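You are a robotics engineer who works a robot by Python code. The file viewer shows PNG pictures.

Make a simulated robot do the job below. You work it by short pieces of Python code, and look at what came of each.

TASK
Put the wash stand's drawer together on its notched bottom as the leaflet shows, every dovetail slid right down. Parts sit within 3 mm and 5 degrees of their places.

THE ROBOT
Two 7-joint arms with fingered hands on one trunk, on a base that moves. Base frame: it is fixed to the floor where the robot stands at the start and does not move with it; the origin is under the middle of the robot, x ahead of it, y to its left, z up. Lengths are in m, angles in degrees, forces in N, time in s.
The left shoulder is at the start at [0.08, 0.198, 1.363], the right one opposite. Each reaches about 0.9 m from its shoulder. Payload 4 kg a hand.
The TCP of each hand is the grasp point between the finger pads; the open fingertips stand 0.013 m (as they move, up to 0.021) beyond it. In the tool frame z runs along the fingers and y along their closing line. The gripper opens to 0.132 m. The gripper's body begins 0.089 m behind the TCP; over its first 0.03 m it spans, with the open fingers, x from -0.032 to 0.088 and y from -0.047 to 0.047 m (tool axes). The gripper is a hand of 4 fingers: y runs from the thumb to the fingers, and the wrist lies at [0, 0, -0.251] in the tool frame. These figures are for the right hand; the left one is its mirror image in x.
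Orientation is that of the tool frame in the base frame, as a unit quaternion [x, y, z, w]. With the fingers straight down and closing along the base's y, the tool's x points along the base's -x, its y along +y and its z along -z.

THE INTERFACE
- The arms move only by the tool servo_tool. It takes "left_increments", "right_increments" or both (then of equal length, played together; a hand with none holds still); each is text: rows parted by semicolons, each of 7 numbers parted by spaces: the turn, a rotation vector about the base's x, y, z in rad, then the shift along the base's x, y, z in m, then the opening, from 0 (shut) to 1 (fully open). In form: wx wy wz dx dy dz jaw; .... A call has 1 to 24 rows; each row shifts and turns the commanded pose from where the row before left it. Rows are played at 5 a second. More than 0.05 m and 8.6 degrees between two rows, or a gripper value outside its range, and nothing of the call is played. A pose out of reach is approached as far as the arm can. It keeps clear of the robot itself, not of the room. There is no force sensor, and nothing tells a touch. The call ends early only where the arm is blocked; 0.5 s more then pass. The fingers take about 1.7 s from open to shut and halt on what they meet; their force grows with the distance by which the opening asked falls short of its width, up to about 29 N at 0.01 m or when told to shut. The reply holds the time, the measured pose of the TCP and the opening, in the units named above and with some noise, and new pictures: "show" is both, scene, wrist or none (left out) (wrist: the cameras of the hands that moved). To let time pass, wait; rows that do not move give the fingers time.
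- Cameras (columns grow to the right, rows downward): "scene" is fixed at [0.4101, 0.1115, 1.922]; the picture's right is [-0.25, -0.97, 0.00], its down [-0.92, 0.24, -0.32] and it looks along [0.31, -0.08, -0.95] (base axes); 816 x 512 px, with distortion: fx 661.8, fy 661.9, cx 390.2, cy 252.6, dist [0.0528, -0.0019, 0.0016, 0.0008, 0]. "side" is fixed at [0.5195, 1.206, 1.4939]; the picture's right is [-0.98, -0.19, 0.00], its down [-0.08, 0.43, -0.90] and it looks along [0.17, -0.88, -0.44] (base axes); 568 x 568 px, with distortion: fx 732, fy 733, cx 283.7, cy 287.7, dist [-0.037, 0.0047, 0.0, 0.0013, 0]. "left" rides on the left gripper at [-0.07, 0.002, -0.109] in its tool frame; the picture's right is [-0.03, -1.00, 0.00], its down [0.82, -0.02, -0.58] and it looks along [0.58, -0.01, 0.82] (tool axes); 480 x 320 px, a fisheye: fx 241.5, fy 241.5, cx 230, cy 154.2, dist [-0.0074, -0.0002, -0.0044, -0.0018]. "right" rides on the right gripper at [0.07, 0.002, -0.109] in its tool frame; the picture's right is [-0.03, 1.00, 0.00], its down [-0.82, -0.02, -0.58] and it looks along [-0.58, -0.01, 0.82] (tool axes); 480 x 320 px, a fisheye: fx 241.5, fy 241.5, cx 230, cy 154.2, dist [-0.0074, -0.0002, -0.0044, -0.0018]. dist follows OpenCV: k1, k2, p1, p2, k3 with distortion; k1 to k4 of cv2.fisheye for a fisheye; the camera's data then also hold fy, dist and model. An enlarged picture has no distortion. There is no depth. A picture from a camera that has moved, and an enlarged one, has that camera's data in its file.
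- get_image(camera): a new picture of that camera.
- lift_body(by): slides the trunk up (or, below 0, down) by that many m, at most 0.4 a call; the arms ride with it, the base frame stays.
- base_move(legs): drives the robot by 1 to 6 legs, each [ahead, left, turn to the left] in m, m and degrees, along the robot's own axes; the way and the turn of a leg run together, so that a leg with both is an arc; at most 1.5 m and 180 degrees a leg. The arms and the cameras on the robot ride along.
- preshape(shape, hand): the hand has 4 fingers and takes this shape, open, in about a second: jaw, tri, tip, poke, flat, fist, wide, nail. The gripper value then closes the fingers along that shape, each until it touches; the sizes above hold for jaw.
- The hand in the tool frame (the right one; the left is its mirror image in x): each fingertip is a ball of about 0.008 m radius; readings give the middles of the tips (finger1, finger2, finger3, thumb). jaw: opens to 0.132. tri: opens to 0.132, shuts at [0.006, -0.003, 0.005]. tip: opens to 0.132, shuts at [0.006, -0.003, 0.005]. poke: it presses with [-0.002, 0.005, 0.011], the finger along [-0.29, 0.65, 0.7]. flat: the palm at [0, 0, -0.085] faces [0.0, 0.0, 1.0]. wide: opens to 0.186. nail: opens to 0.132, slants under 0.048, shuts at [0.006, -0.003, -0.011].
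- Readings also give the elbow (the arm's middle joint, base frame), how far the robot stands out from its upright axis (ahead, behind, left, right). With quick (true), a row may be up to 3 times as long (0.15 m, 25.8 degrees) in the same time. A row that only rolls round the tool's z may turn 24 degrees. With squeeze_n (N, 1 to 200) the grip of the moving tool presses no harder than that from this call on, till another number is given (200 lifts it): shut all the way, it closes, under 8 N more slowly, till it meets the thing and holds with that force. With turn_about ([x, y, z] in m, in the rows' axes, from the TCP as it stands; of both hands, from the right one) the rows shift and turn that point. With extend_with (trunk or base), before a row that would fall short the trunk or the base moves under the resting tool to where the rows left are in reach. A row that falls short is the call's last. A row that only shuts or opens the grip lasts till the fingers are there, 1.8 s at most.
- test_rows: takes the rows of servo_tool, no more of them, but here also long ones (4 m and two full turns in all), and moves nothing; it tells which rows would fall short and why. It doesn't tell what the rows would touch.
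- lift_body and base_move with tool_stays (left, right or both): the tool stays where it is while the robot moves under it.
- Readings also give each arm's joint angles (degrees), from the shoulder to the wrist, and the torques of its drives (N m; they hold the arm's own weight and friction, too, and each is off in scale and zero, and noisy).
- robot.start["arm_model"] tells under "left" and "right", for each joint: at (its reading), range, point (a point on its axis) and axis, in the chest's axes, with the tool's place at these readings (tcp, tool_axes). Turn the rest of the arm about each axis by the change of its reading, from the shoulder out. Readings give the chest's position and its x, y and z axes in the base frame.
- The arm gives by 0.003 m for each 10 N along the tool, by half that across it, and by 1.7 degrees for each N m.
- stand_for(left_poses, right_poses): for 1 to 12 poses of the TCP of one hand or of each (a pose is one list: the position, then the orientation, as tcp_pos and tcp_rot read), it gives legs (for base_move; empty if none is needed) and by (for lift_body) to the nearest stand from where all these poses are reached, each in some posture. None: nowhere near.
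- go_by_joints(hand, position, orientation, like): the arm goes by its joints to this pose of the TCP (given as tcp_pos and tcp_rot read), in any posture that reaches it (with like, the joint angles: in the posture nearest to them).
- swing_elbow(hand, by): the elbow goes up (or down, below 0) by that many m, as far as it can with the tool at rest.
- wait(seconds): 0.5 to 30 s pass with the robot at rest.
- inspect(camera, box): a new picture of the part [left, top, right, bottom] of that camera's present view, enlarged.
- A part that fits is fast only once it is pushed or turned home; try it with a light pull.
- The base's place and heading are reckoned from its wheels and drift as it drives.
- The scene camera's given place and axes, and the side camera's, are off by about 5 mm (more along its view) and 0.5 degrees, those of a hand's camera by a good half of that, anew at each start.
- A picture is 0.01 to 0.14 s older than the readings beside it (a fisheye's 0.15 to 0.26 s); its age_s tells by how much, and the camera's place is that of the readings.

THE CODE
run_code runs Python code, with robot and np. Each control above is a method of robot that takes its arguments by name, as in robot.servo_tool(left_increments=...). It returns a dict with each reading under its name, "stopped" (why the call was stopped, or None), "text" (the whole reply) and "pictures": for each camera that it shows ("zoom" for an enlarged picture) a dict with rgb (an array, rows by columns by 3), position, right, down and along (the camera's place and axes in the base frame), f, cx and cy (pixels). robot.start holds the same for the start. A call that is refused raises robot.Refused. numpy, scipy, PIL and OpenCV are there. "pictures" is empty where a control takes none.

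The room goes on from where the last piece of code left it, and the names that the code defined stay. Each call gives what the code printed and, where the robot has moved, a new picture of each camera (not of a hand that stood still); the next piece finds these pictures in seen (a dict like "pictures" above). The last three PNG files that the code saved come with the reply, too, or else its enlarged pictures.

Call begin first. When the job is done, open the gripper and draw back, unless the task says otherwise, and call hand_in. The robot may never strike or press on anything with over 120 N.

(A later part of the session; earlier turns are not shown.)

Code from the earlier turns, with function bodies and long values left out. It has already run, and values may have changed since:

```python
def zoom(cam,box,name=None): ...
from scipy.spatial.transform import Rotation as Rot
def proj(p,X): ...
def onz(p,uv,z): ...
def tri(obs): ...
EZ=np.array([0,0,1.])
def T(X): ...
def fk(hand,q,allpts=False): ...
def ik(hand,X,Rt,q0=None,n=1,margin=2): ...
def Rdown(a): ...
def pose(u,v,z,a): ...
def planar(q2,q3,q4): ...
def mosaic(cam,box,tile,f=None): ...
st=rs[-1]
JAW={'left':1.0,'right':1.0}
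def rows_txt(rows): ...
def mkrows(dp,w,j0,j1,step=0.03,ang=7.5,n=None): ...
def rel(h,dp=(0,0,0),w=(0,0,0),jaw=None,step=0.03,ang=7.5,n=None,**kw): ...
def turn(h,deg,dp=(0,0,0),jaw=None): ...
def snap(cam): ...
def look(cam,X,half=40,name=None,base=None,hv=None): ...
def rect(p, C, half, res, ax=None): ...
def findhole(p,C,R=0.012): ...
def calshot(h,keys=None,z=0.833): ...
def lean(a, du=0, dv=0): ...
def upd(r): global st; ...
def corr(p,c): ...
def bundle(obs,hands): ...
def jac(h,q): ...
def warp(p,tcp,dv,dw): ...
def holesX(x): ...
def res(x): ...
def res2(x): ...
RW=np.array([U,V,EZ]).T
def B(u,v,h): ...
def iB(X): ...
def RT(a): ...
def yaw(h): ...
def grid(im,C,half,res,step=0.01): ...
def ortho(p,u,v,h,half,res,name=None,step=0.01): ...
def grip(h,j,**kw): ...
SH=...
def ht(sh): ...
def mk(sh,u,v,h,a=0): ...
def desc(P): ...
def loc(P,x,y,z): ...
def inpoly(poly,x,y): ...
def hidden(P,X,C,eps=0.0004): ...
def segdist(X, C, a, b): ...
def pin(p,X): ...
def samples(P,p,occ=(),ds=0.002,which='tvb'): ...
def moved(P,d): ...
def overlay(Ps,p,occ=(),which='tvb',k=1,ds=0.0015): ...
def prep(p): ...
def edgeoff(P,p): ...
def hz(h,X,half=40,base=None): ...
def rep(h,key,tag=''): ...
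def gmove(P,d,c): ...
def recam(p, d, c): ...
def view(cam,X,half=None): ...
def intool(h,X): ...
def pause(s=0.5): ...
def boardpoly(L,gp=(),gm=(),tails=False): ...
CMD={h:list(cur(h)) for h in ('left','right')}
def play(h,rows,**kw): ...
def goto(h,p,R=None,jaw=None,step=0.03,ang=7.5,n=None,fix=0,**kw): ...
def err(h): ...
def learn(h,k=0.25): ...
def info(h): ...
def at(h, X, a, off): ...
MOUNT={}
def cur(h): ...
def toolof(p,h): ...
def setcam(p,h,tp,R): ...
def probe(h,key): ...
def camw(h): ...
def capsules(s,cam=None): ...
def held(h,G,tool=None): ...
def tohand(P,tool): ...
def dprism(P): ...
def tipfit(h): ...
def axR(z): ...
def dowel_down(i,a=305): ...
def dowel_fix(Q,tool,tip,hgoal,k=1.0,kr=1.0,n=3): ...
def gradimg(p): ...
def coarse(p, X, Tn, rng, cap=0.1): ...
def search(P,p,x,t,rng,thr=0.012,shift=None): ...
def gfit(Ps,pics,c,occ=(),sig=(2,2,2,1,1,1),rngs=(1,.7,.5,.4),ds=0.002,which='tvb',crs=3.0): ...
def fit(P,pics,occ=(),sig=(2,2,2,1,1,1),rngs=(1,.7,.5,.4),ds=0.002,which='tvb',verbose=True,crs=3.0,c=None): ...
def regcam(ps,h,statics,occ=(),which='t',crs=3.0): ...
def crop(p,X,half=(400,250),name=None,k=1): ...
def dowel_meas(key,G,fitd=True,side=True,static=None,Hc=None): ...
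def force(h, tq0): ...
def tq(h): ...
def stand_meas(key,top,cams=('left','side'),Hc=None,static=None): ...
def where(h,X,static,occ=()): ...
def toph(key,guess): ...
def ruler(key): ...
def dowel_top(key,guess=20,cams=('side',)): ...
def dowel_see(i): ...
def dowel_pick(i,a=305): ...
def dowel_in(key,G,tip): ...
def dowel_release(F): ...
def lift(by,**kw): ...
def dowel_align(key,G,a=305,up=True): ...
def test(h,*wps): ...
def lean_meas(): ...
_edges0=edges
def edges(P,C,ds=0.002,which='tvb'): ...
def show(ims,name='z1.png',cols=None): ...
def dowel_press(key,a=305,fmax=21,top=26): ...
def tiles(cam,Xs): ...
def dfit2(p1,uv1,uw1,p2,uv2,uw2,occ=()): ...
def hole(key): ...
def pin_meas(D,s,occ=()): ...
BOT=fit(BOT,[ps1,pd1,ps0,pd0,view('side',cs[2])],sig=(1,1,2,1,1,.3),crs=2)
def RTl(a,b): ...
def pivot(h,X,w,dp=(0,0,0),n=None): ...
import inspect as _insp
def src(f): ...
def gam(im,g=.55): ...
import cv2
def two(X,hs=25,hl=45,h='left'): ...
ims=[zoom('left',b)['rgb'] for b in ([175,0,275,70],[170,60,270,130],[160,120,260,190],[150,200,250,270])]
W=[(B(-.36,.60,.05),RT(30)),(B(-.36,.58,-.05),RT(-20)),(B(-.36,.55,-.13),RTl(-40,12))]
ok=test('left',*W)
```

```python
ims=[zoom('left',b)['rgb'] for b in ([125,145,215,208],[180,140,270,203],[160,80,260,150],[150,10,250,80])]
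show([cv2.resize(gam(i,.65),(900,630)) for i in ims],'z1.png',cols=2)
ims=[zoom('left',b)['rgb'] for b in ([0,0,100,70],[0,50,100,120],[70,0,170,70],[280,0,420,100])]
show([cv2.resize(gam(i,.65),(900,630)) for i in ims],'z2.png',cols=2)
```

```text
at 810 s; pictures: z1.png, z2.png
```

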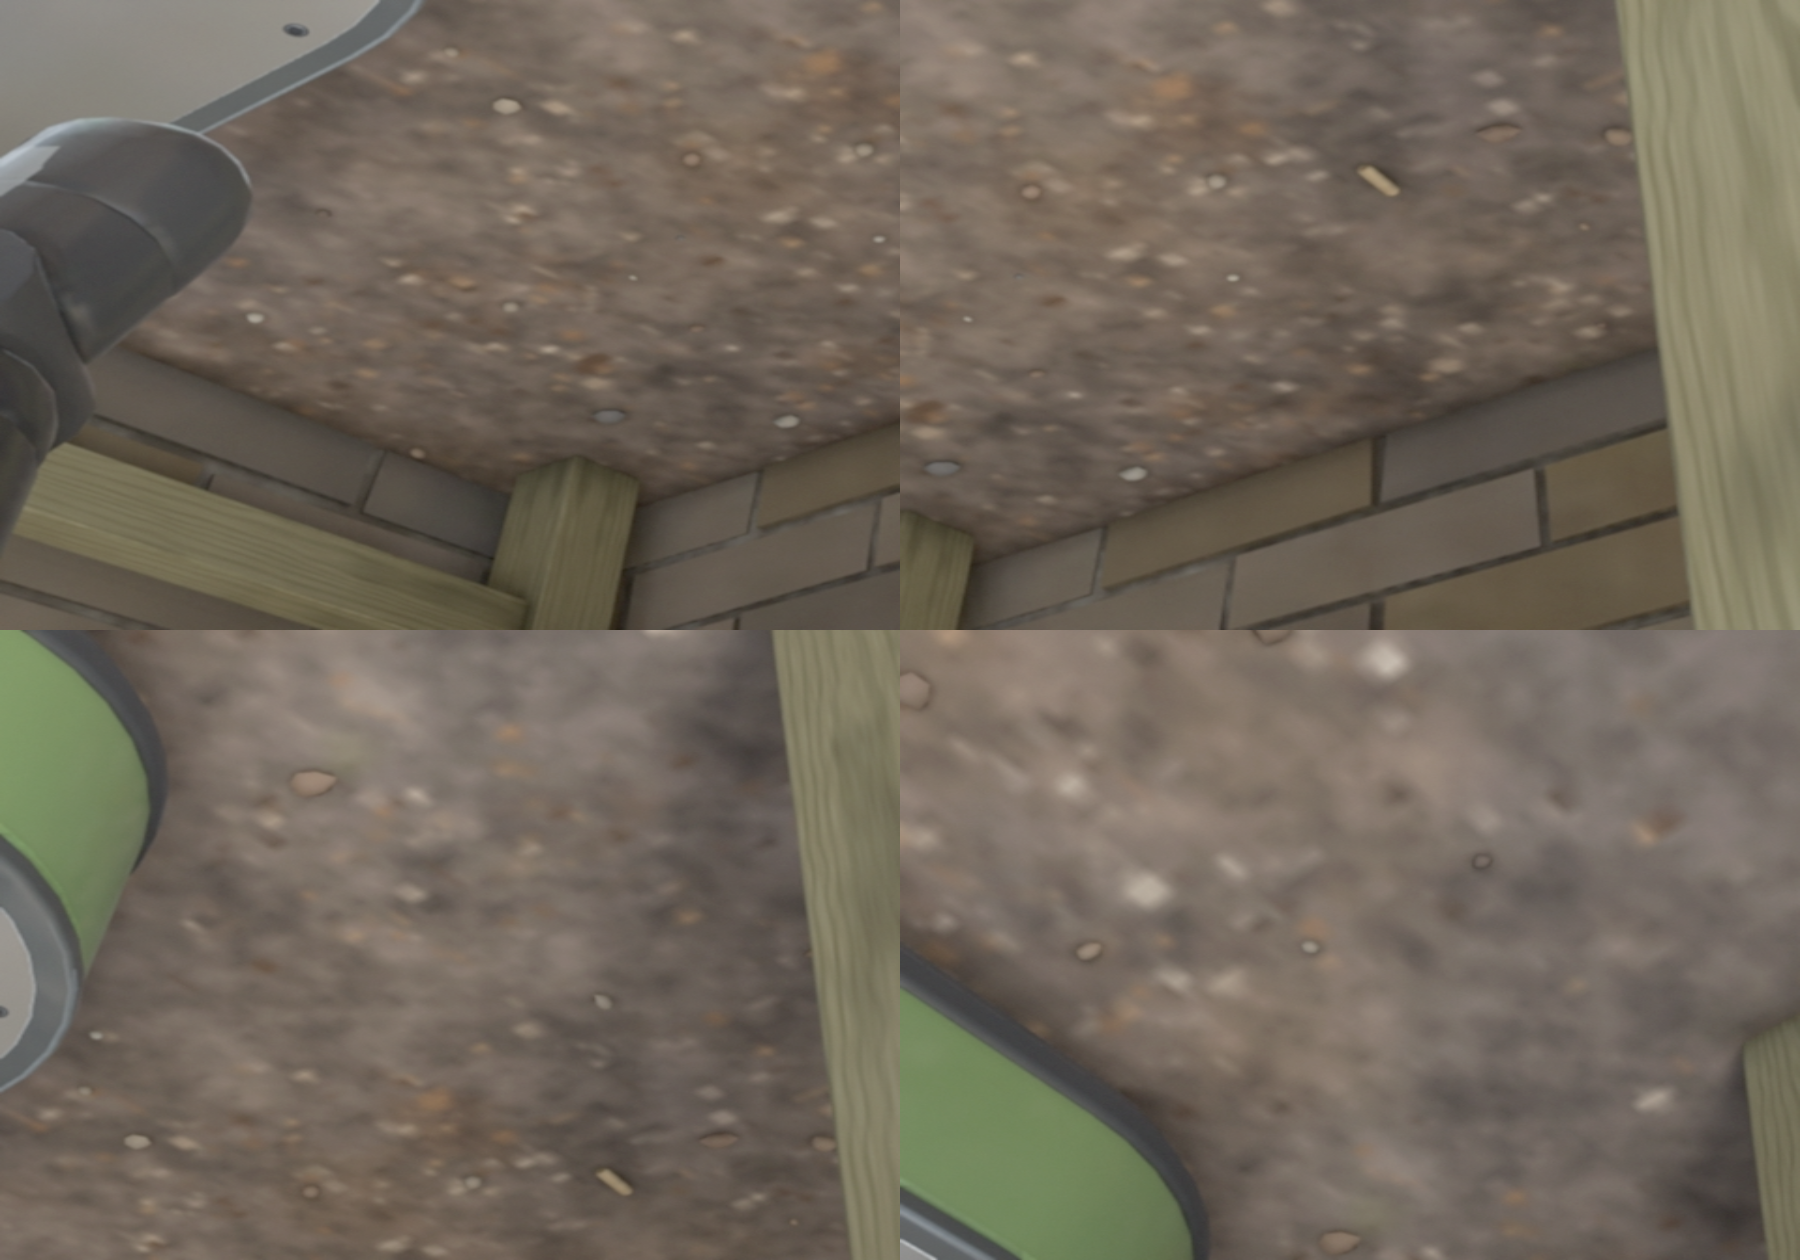

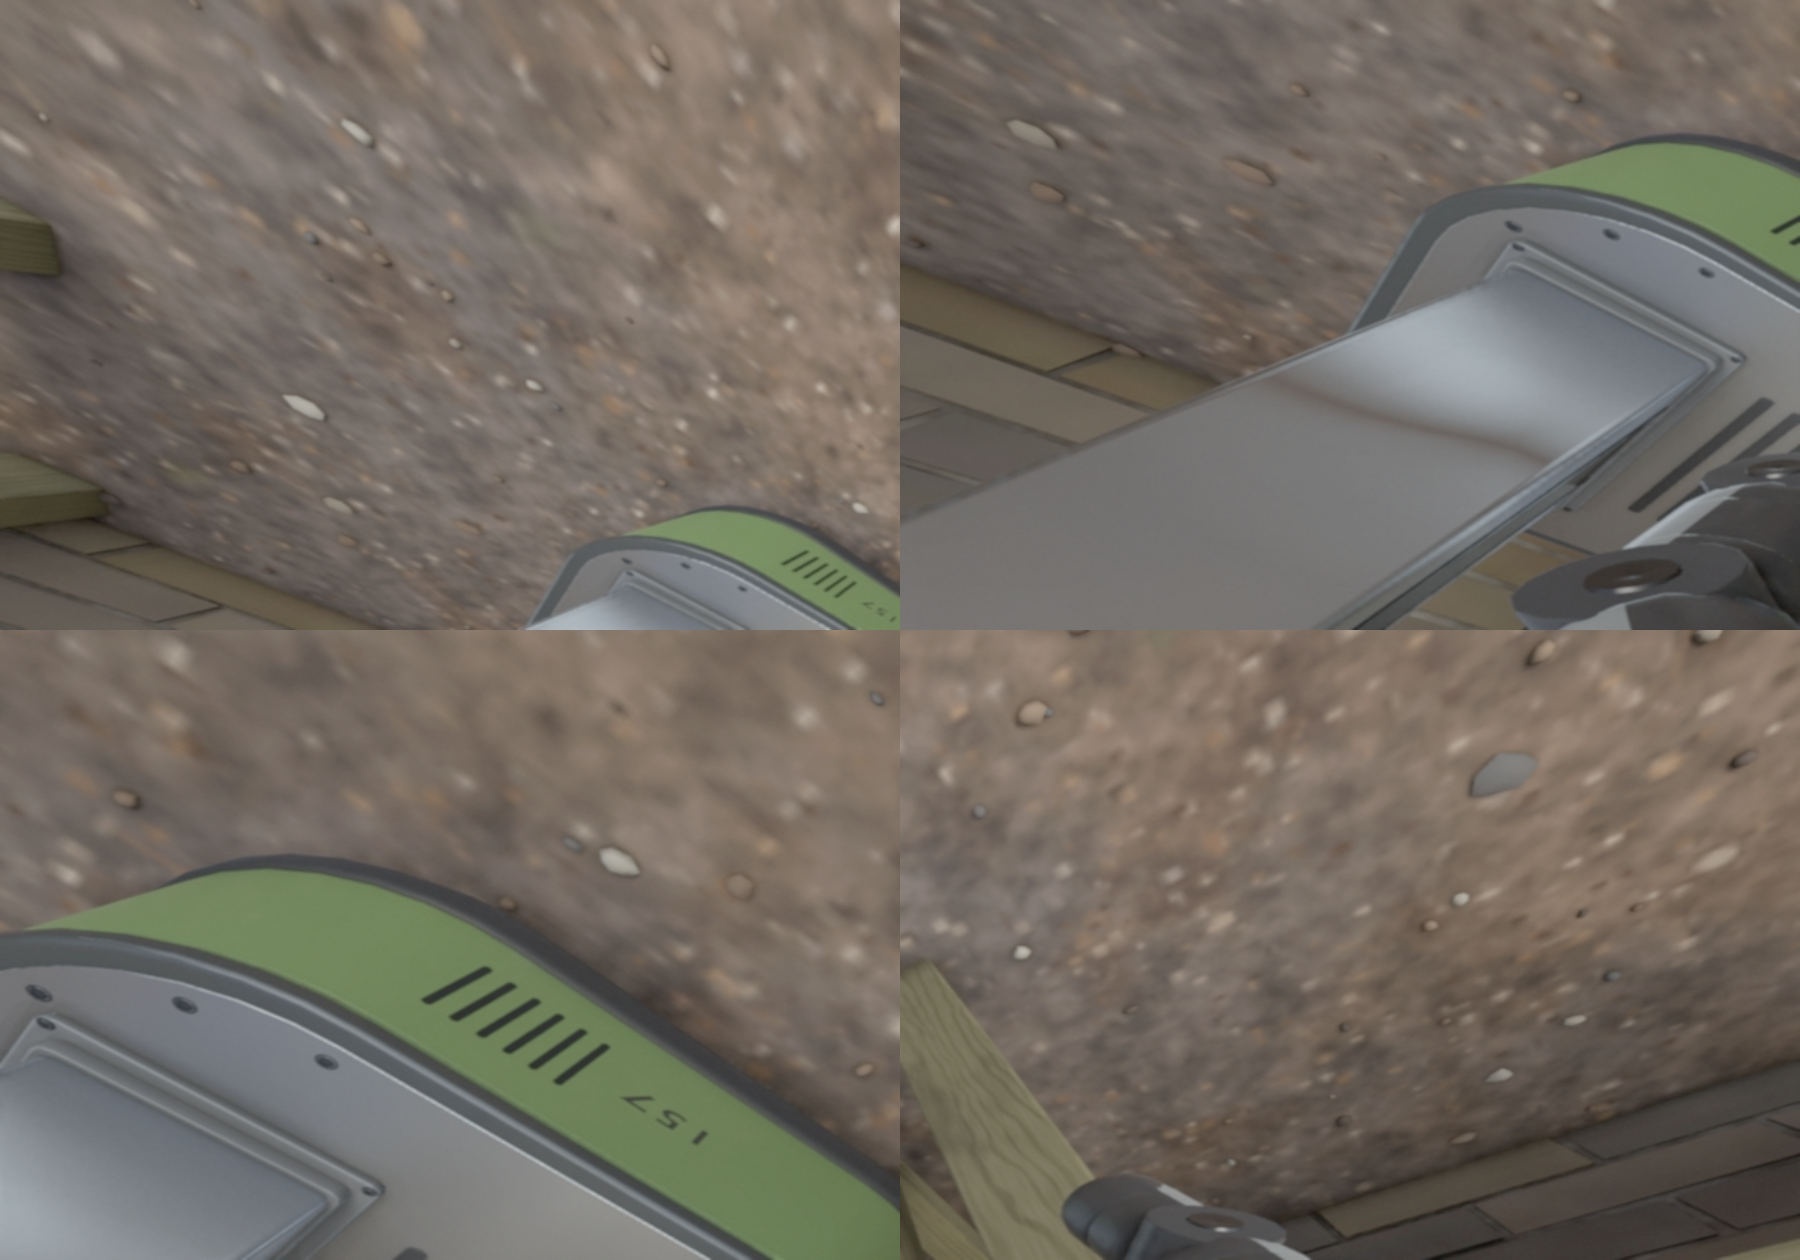

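```python
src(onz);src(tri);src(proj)
z=zoom('left',[208,143,248,173]);show([gam(z['rgb'],.7)],'z1.png');print(z['rgb'].shape)
p=snap('left');print({k:v for k,v in p.items() if k!='rgb'})
PU1=p
```

```text
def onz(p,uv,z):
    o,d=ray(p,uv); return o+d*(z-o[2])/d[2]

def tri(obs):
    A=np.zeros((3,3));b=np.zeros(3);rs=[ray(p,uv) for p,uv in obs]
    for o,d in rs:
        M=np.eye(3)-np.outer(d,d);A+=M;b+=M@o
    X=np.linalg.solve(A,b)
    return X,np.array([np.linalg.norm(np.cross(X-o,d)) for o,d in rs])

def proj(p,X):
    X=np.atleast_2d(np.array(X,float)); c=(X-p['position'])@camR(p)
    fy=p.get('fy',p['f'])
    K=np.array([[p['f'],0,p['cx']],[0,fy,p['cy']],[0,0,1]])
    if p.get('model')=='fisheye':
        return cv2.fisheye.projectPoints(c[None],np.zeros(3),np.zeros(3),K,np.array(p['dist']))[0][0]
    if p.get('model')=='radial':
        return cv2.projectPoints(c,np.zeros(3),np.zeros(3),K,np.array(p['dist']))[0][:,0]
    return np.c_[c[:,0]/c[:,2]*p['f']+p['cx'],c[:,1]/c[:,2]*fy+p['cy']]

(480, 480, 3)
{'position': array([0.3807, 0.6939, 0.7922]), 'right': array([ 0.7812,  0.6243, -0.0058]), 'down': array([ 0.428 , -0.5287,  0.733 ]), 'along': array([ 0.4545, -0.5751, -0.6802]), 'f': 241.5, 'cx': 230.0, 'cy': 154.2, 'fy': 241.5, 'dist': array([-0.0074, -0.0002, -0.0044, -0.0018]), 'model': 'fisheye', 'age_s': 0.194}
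at 810 s; pictures: z1.png
```

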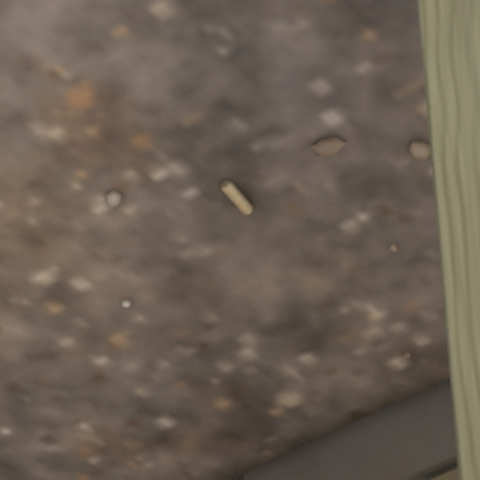

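```python
e1=onz(z,(226,184),.004);e2=onz(z,(249,211),.004);print('dowel',np.round(iB(e1),3),np.round(iB(e2),3),np.linalg.norm(e1-e2))
for nm,uv in dict(legL_a=(738,172),legL_b=(778,138),legL_c=(806,190),leg2=(808,95),leg2b=(848,72),backleg=(541,603),wall1=(760,540),wall2=(620,595),wall3=(1300,272),base1=(530,260),base2=(300,48)).items():
    print(nm,np.round(iB(onz(p,np.array(uv)/3,0)),3))
print(st['robot x, y, heading'],st['stands out'],st['trunk travel left (down, up)'],iB(np.array(st['chest position'])))
am=robot.start['arm_model']['left'];print(am)
```

```text
dowel [ 0.2    0.073 -0.827] [ 0.228  0.068 -0.827] 0.029097513844574555
legL_a [-0.12   0.425 -0.831]
legL_b [-0.128  0.488 -0.831]
legL_c [-0.052  0.476 -0.831]
leg2 [-0.152  0.546 -0.831]
leg2b [-0.149  0.599 -0.831]
backleg [ 0.378 -0.451 -0.831]
wall1 [ 0.476  0.038 -0.831]
wall2 [ 0.455 -0.293 -0.831]
wall3 [ 0.492  1.113 -0.831]
base1 [-0.19   0.147 -0.831]
base2 [-0.596  0.157 -0.831]
[0.2728, 0.0929, -12.3] [0.551, 0.275, 0.65, 0.448] [-0.826, 0.014] [-0.4021 -0.0026  0.583 ]
{'at': [0.38, -41.69, 95.11, 63.88, 108.55, 160.95, -161.82], 'range': [[-107.0, 107.0], [-66.0, 124.0], [-26.0, 95.0], [2.0, 147.0], [-164.0, 164.0], [-164.0, 164.0], [-172.0, 172.0]], 'point': [[0.0785, 0.1975, 0.1003], [0.0786, 0.1975, 0.0002], [-0.033, 0.1967, -0.1253], [0.1234, 0.1978, -0.1963], [0.2267, 0.1985, -0.1834], [0.411, 0.1997, -0.0881], [0.411, 0.1997, -0.1581]], 'axis': [[-0.001, 0.0, 1.0], [0.0066, -1.0, 0.0], [0.0066, -1.0, 0.0], [0.0066, -1.0, 0.0], [-0.8881, -0.0059, -0.4595], [-0.8233, 0.27, 0.4993], [-0.0011, 0.0, 1.0]], 'slides': [False, False, False, False, False, False, False], 'tcp': [0.4112, 0.1997, -0.3394], 'tool_axes': [[-1.0, -0.0002, -0.0011], [-0.0002, 1.0, 0.0], [0.0011, 0.0, -1.0]]}
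at 810 s; pictures: none, as the robot has not moved
```

```python
FD=(e1+e2)/2
W=[(B(-.36,.58,-.05),RT(-20)),(B(-.36,.60,.05),RT(30)),(B(-.33,.60,.17),RT(60)),(B(-.05,.5,.17),RT(45)),(B(.0,.25,.16),RT(0))]
ok=test('left',*W)
if ok:
    for w in W: goto('left',*w)
for P,R in [(B(-.16,.112,.005),RT(0)),(B(-.17,.12,.03),RTl(0,10)),(B(-.124,.108,-.01),RT(90))]:
    test('left',(B(-.1,.12,.1),RT(0)),(P,R))
test('right',(B(0,-.2,.17),RT(220)),(B(-.061,0,.1),RT(270)),(B(-.061,0,.005),RT(270)),(B(0,-.2,.1),RT(270)))
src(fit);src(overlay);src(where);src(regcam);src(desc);print(desc(BOT))
```

```text
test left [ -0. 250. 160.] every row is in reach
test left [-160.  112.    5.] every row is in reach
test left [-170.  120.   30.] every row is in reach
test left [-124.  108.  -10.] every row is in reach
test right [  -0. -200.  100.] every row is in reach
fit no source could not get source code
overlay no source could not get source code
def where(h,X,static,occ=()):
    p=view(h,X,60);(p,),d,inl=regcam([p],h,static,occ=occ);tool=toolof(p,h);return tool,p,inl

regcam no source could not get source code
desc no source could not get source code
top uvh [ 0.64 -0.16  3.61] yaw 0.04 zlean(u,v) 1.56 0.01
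at 819 s; pictures: scene, left, side
```

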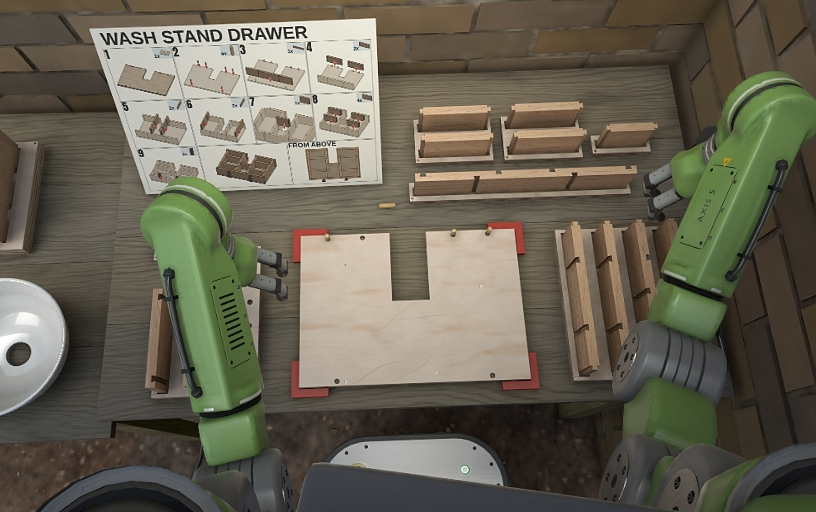

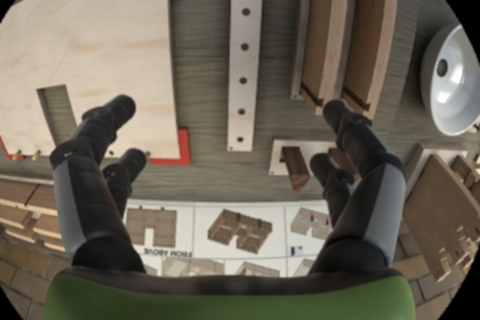

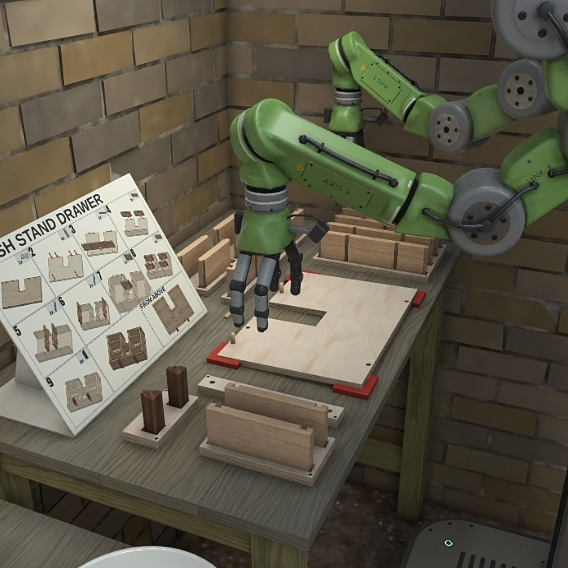

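```python
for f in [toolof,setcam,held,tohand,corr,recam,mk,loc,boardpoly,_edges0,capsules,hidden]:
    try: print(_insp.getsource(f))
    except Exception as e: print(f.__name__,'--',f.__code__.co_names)
print(MOUNT);print({k:(np.round(np.array(v)*1000,2).tolist() if not isinstance(v,(dict,tuple)) else v) for k,v in SH.items()})
```

```text
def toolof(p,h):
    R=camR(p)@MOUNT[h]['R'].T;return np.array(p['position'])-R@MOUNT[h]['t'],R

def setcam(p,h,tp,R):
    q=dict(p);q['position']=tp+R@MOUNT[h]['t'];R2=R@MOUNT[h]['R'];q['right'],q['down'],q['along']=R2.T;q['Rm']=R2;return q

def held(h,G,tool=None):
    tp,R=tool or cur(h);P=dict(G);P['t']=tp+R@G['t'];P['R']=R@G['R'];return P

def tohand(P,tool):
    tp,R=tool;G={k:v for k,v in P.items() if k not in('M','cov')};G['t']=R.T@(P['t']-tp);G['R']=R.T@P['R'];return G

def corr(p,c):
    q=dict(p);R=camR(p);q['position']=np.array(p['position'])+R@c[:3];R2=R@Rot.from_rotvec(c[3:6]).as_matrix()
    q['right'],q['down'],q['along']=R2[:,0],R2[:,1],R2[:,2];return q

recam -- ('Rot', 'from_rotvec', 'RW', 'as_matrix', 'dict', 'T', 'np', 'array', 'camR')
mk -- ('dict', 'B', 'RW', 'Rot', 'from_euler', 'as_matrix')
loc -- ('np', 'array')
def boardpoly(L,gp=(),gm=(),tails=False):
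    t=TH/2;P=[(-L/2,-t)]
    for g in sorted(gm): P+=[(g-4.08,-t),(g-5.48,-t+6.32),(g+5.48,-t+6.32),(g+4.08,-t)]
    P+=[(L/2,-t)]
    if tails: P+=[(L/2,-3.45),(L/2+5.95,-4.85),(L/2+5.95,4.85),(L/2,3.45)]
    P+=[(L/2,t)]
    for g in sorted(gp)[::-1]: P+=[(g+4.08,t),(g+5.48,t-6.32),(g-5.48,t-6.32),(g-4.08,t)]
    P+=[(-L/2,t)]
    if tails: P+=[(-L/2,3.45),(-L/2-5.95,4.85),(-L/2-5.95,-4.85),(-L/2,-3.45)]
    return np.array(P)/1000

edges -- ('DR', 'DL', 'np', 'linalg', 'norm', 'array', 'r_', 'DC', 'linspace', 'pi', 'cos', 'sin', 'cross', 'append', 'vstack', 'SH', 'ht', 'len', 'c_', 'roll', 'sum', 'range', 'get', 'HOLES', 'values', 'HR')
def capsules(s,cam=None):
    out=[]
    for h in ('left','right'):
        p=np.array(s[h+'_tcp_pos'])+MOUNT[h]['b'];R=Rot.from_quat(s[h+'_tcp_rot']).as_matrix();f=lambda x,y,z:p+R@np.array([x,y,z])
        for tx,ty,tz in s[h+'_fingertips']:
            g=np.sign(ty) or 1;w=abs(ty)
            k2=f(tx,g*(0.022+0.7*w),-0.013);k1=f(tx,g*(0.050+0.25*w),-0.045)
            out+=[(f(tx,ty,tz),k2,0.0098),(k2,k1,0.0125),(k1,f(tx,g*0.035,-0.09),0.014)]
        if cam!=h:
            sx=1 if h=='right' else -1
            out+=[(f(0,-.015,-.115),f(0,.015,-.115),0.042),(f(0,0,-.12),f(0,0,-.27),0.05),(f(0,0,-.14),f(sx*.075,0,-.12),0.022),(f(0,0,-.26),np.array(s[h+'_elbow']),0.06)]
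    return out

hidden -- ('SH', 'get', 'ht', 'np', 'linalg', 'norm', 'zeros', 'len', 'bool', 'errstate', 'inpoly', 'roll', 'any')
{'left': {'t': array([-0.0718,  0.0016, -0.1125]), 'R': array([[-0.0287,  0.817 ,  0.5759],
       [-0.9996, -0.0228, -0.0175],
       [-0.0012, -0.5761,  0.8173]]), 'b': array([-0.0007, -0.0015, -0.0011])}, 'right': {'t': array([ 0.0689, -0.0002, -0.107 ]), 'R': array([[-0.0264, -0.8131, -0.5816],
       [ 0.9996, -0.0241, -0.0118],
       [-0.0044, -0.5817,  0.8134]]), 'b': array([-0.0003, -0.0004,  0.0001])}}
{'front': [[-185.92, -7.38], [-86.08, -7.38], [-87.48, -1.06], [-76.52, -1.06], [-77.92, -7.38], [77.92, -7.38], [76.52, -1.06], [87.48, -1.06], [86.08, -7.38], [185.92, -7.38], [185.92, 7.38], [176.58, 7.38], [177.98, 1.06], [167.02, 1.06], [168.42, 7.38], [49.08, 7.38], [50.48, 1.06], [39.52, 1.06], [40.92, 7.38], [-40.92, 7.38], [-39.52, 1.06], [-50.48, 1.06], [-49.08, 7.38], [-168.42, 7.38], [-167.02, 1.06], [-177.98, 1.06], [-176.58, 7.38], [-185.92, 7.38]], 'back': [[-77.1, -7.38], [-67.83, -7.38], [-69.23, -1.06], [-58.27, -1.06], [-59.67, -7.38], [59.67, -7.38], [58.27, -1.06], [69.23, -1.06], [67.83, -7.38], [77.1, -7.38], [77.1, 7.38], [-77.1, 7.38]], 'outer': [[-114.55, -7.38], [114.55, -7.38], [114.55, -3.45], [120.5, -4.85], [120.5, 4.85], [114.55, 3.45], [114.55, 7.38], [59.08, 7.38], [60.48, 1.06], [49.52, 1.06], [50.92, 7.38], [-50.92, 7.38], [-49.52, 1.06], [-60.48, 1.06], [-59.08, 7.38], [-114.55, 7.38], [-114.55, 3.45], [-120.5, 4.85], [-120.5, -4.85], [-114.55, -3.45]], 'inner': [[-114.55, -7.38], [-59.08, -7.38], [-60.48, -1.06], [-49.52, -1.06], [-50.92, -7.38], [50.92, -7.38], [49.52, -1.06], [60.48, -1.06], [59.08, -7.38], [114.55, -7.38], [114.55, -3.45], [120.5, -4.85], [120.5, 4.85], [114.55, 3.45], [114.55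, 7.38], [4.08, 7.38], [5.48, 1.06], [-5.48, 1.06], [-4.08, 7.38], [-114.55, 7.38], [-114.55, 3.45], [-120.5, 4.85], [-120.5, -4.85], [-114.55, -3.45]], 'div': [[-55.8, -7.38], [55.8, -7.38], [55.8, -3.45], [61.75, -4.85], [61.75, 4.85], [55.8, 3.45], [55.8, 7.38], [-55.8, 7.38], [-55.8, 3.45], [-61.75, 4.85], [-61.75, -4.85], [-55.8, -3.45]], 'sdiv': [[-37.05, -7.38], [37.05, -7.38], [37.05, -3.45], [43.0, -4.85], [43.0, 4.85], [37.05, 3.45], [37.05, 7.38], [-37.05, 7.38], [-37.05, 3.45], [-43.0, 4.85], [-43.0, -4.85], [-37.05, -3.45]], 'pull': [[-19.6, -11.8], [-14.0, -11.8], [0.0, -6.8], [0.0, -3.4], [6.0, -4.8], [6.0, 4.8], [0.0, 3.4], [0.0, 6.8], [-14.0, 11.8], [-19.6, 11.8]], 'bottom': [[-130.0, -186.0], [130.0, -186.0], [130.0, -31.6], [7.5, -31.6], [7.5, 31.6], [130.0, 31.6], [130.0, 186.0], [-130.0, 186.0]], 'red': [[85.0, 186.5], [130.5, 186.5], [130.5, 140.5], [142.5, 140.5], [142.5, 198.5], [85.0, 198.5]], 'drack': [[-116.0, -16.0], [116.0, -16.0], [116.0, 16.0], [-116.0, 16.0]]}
at 819 s; pictures: none, as the robot has not moved
```

```python
goto('left',B(-.1,.12,.1),RT(0),jaw=.6);goto('left',B(-.175,.115,.035),RTl(0,12),step=.015);pause();info('left')
X=B(-.126,.13,-.006)
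p=view('left',X,45);q=view('side',B(-.12,.15,0));s=view('scene',B(-.1,.14,0))
ps=[view('scene',B(u,v,0)) for u in (-.1,.1) for v in (-.14,.14)]+[view('side',B(u,v,0)) for u,v in ((-.11,.15),(.11,.15),(-.11,-.15),(.1,-.12))]
BOT=fit(BOT,ps,occ=[],which='t',sig=(2,2,2,1,1,1))
show([cv2.resize(gam(p['rgb']),(900,900),interpolation=cv2.INTER_CUBIC),cv2.resize(overlay([BOT],q),(900,900))],'z1.png',cols=2)
```

```text
left uvh [-174.8  115.6   36.4] yaw 359.96 lean 11.57 0.12 err [0.2 0.6 1.4] [ 0.13  0.35 -0.01] w 0.0788 q [-37.7, -52.5, 24.3, 118.7, 143.0, 97.5, 98.5] chest 1.414
bottom top uvh [0.75 0.56 3.51] yaw 0.01 zlean(u,v) 1.57 0.01 | sd [0.02 0.02 0.02] [0.01 0.01 0.01] | in ['130/150', '150/150', '191/227', '212/229', '109/110', '205/227', '35/36', '259/329']
at 824 s; pictures: scene, left, side, z1.png
```

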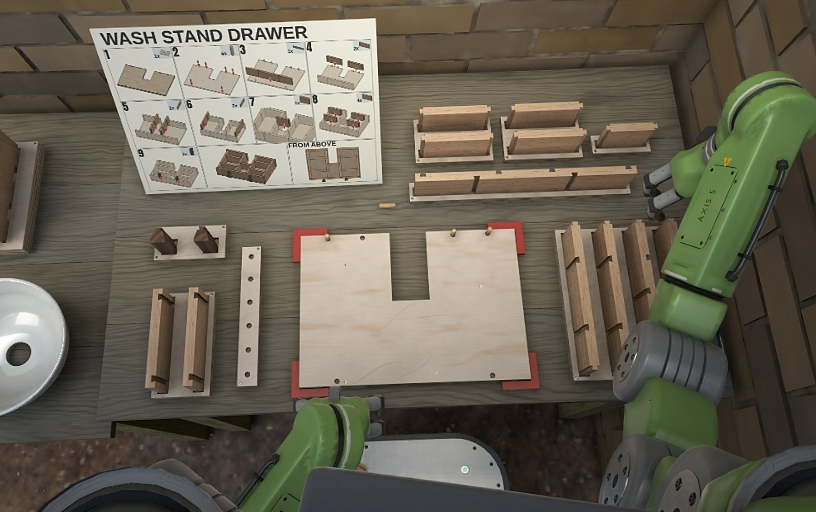

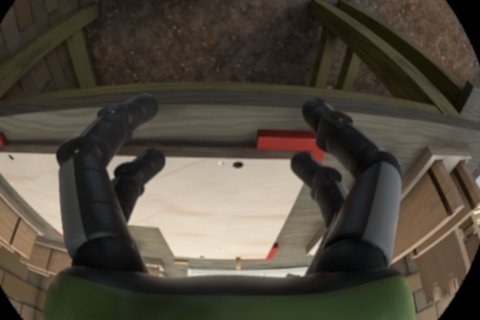

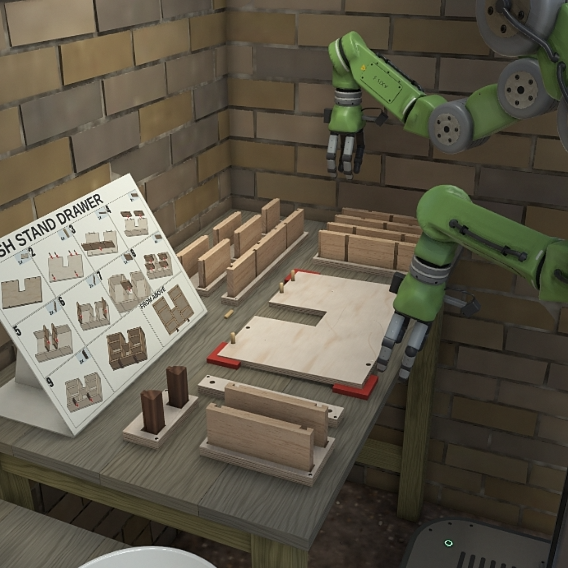

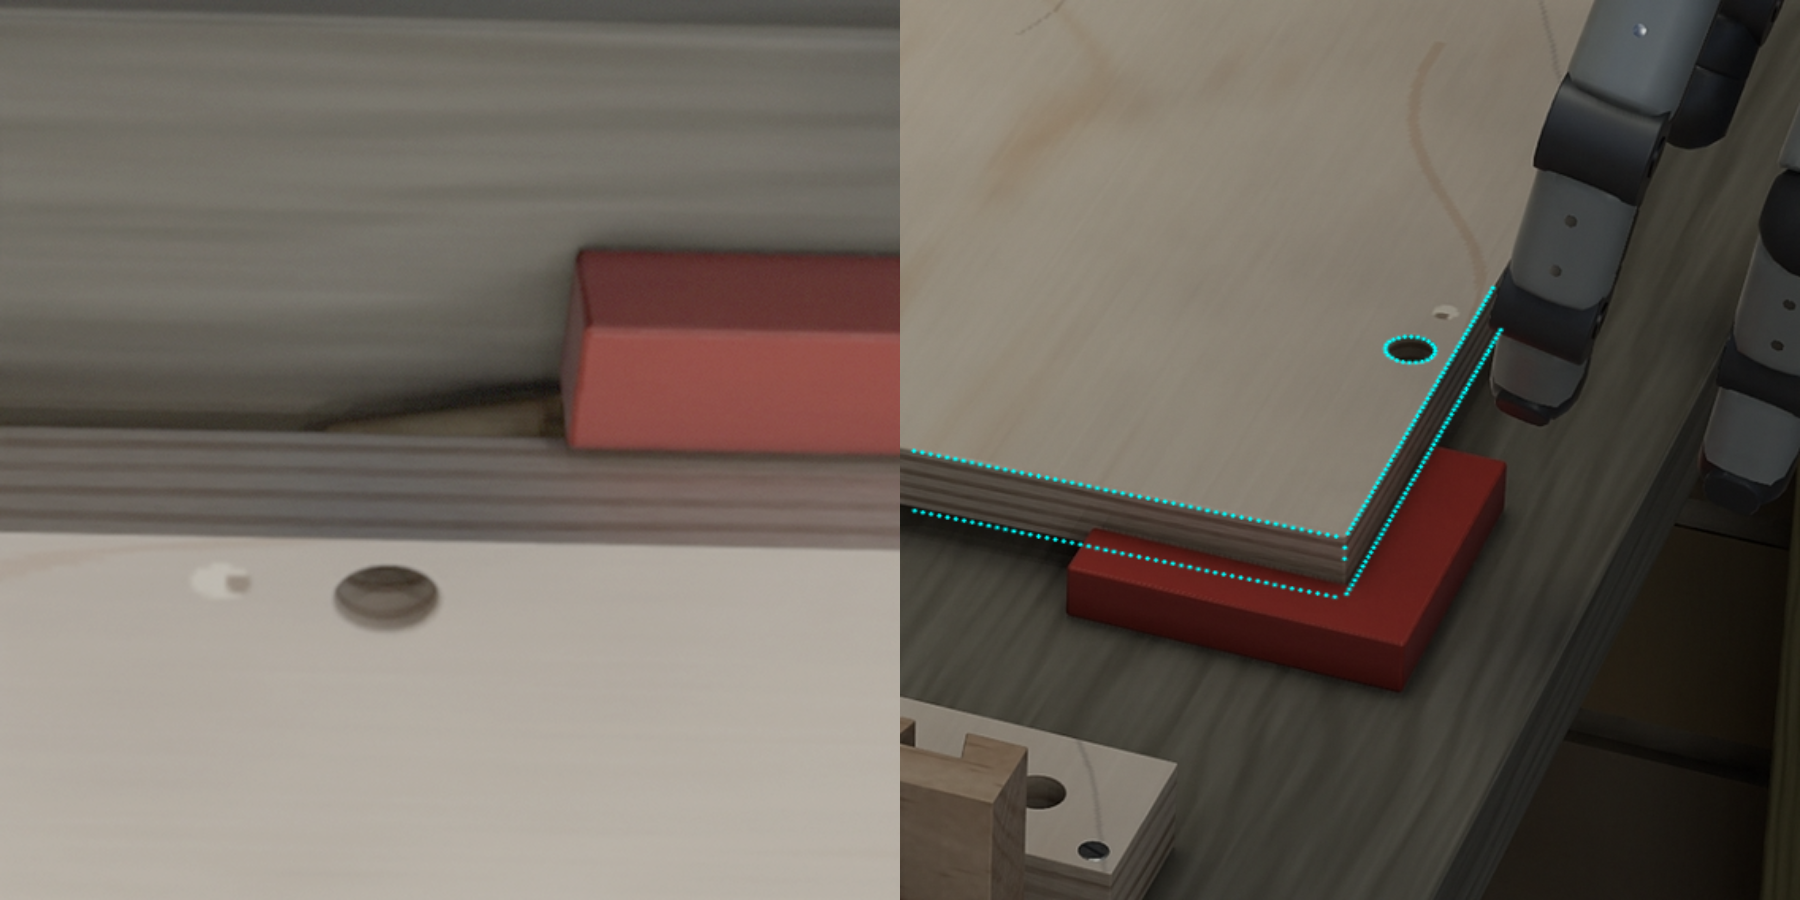

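```python
goto('left',B(-.163,.108,.03),RT(0),jaw=0,step=.01);grip('left',0,squeeze_n=8);pause();learn('left');goto('left',B(-.1615,.108,.0045),RT(0),step=.006);pause();info('left')
upd(robot.preshape(shape='wide',hand='right'));JAW['right']=1.0;print(st['right_fingertips'],st['right_width'])
W=[(B(.02,-.25,.18),RT(220)),(B(-.061,-.08,.13),RT(270)),(B(-.061,-.005,.06),RT(270))]
if test('right',*W):
    for w in W: goto('right',*w)
    grip('right',.87);pause();info('right');print(st['right_fingertips'],st['right_width'])
```

```text
left uvh [-161.7  110.5    4.5] yaw 0.04 lean 0.24 -0.09 err [-0.2  2.5 -0. ] [-0.09 -0.24  0.04] w 0.0002 q [-27.1, -43.2, 27.6, 106.4, 144.2, 110.3, 81.3] chest 1.414
[[0.0174, 0.1016, -0.0121], [-0.0182, 0.1015, -0.0119], [-0.019, -0.1001, -0.0109], [0.0173, -0.0957, -0.0094]] 0.1527
test right [-61.  -5.  60.] every row is in reach
right uvh [-61.1  -4.7  60.6] yaw 270.47 lean -0.02 0.16 err [-0.1  0.3  0.6] [0.16 0.02 0.47] w 0.1618 q [-36.6, -25.0, 45.4, 79.9, 136.4, 124.7, -7.5] chest 1.4216
[[0.0182, 0.089, -0.0042], [-0.0182, 0.0887, -0.004], [-0.0182, -0.0884, -0.0037], [0.0175, -0.0886, -0.0039]] 0.1618
at 838 s; pictures: scene, right, left, side
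```

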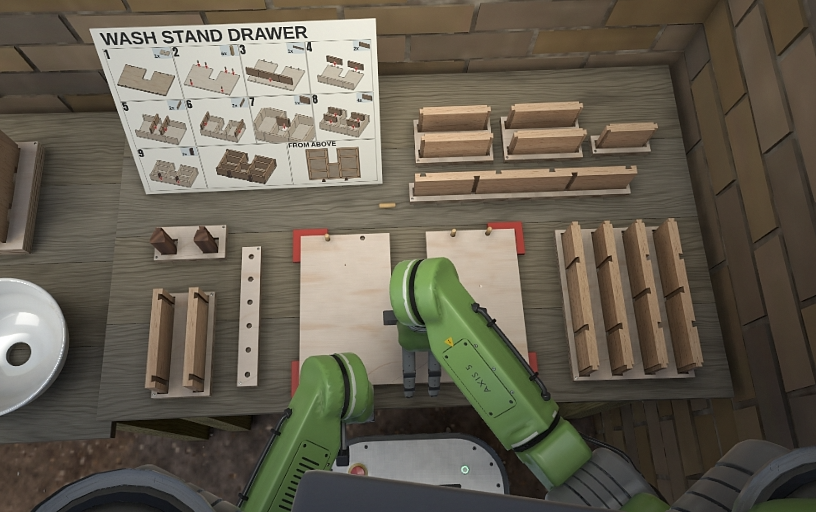

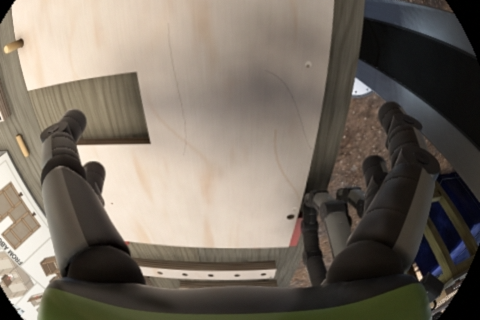

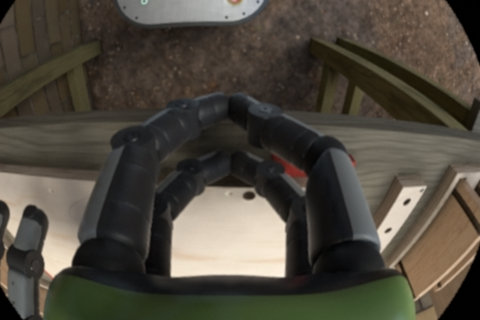

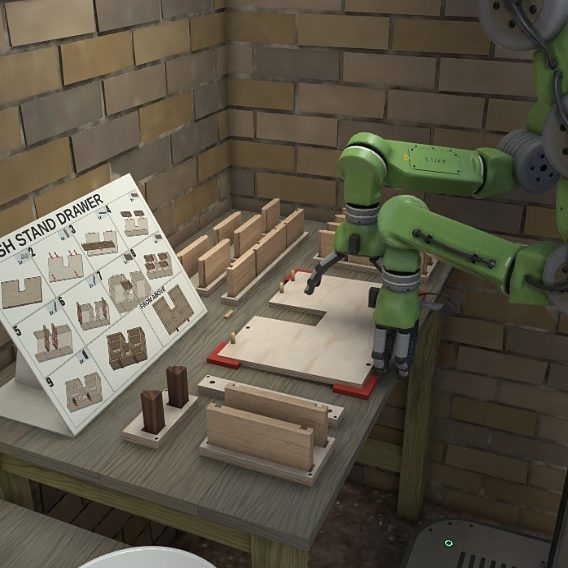

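```python
grip('right',.74);pause();print(st['right_fingertips'],st['right_width'])
grip('right',.80);pause();print(st['right_fingertips'],st['right_width'])
Rb=BOT['R']@RW.T@RT(270);Cb=loc(BOT,-61.25,0,-5)
goto('right',*at('right',Cb+[0,0,.025],Rb,[0,0,2]),step=.01);pause();learn('right');goto('right',*at('right',Cb+[0,0,.02],Rb,[0,0,2]),step=.005);pause()
tool,p,inl=where('right',loc(BOT,7.5,10,0),[BOT]);print(inl,(Cb-tool[0])@tool[1]*1000,np.degrees(Rot.from_matrix(Rb.T@tool[1]).as_rotvec()))
show([overlay([BOT],p,which='t'),view('side',loc(BOT,7.5,0,0))['rgb']],'z1.png',cols=2)
```

```text
[[0.0174, 0.0756, 0.0034], [-0.0184, 0.0766, 0.004], [-0.0179, -0.077, 0.0043], [0.0182, -0.0772, 0.0048]] 0.1342
[[0.0184, 0.0834, -0.0001], [-0.018, 0.0829, 0.0004], [-0.0175, -0.0819, 0.0015], [0.0176, -0.0826, 0.0015]] 0.1445
['70/70'] [ 0.2712 -0.2713 22.468 ] [-0.3207 -0.1017 -0.4774]
at 848 s; pictures: scene, right, side, z1.png
```

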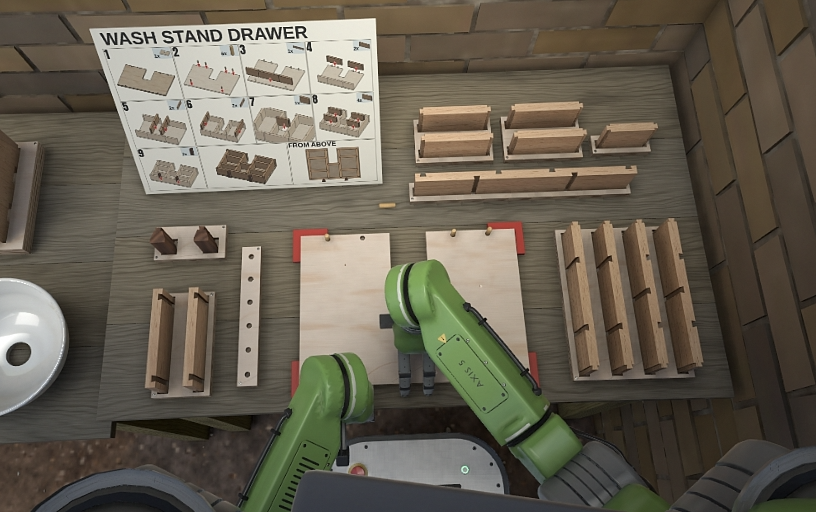

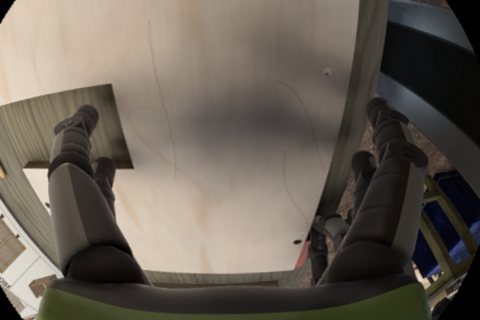

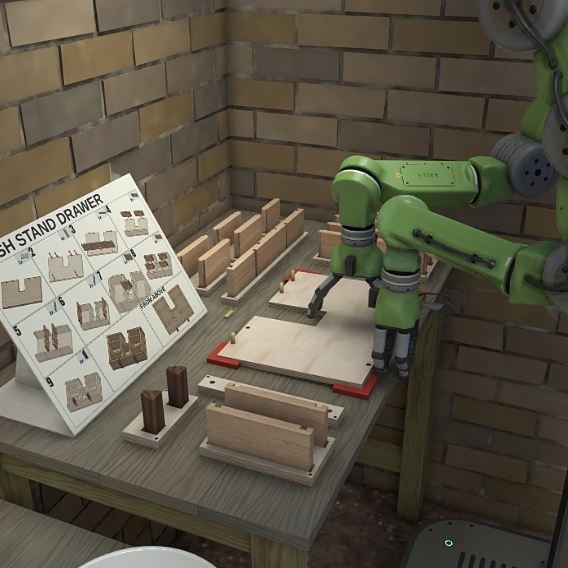

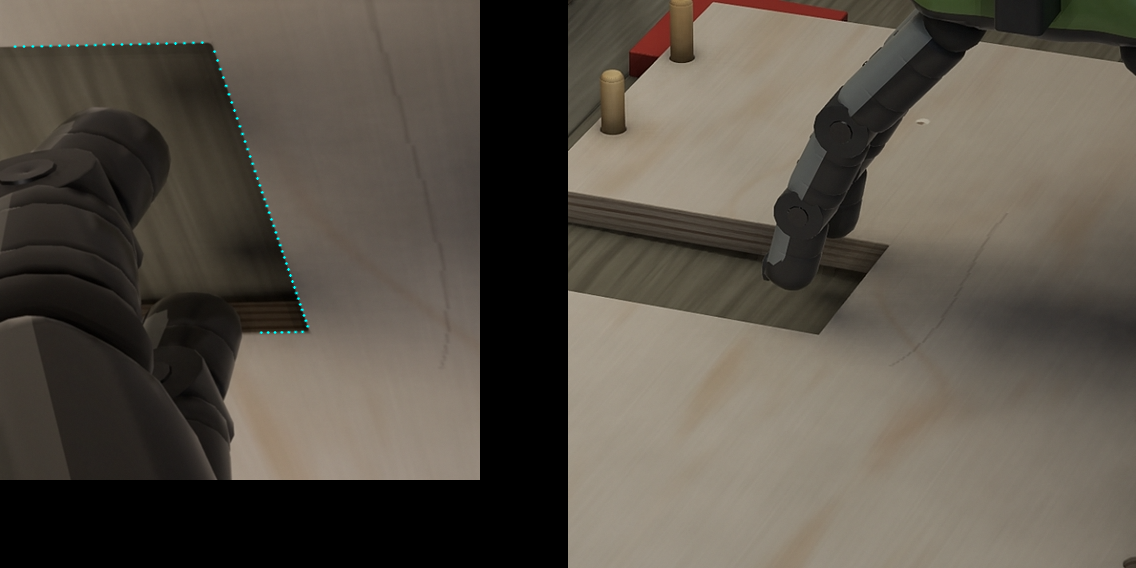

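```python
tq0=tq('right');rel('right',CMD['right'][1]@np.array([.2,-.2,17.8])/1000,step=.005);pause();print(np.round(force('right',tq0),1))
grip('right',.6,squeeze_n=10);pause();grip('right',0,squeeze_n=200);pause();print(st['right_fingertips'],st['right_width'],np.round(force('right',tq0),1))
def botfit(P,sig=(3,3,3,2,2,2),crs=5):
    ps=[view('scene',loc(P,u,v,0)) for u,v in((100,140),(100,-140),(-100,-140),(100,20))]+[view('side',loc(P,u,v,0)) for u,v in ((-110,150),(110,150),(100,-120))]
    return fit(P,ps,occ=[],which='t',sig=sig,crs=crs),ps
B1,ps=botfit(BOT);GB=tohand(B1,cur('right'))
rel('right',EZ*.006,n=4);pause();print(st['right_fingertips'],np.round(force('right',tq0),1));B2,ps=botfit(held('right',GB))
p=view('left',B(-.126,.13,-.006),45)
show([gam(p['rgb']),overlay([B2],ps[4],which='t'),overlay([B2],ps[5],which='t')],'z1.png',cols=3)
```

```text
[-1.  -0.8  1.6]
[[0.0176, 0.0731, 0.0053], [-0.0184, 0.0733, 0.0048], [-0.0183, -0.0748, 0.0041], [0.0182, -0.0739, 0.0045]] 0.1273 [-0.7 -2.   4. ]
bottom top uvh [0.74 0.63 3.91] yaw -0.00 zlean(u,v) 1.73 0.01 | sd [0.02 0.03 0.04] [0.01 0.02 0.01] | in ['170/197', '168/192', '24/24', '162/179', '99/103', '205/227', '226/269']
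[[0.0176, 0.0731, 0.0053], [-0.0184, 0.0733, 0.0048], [-0.018, -0.0739, 0.0037], [0.0182, -0.0739, 0.0045]] [-1.7 -0.9 -5.7]
bottom top uvh [0.47 0.65 5.97] yaw -0.03 zlean(u,v) 2.64 0.00 | sd [0.02 0.03 0.04] [0.01 0.02 0.01] | in ['173/195', '162/190', '21/21', '156/170', '94/96', '206/228', '231/269']
at 854 s; pictures: scene, right, side, z1.png
```

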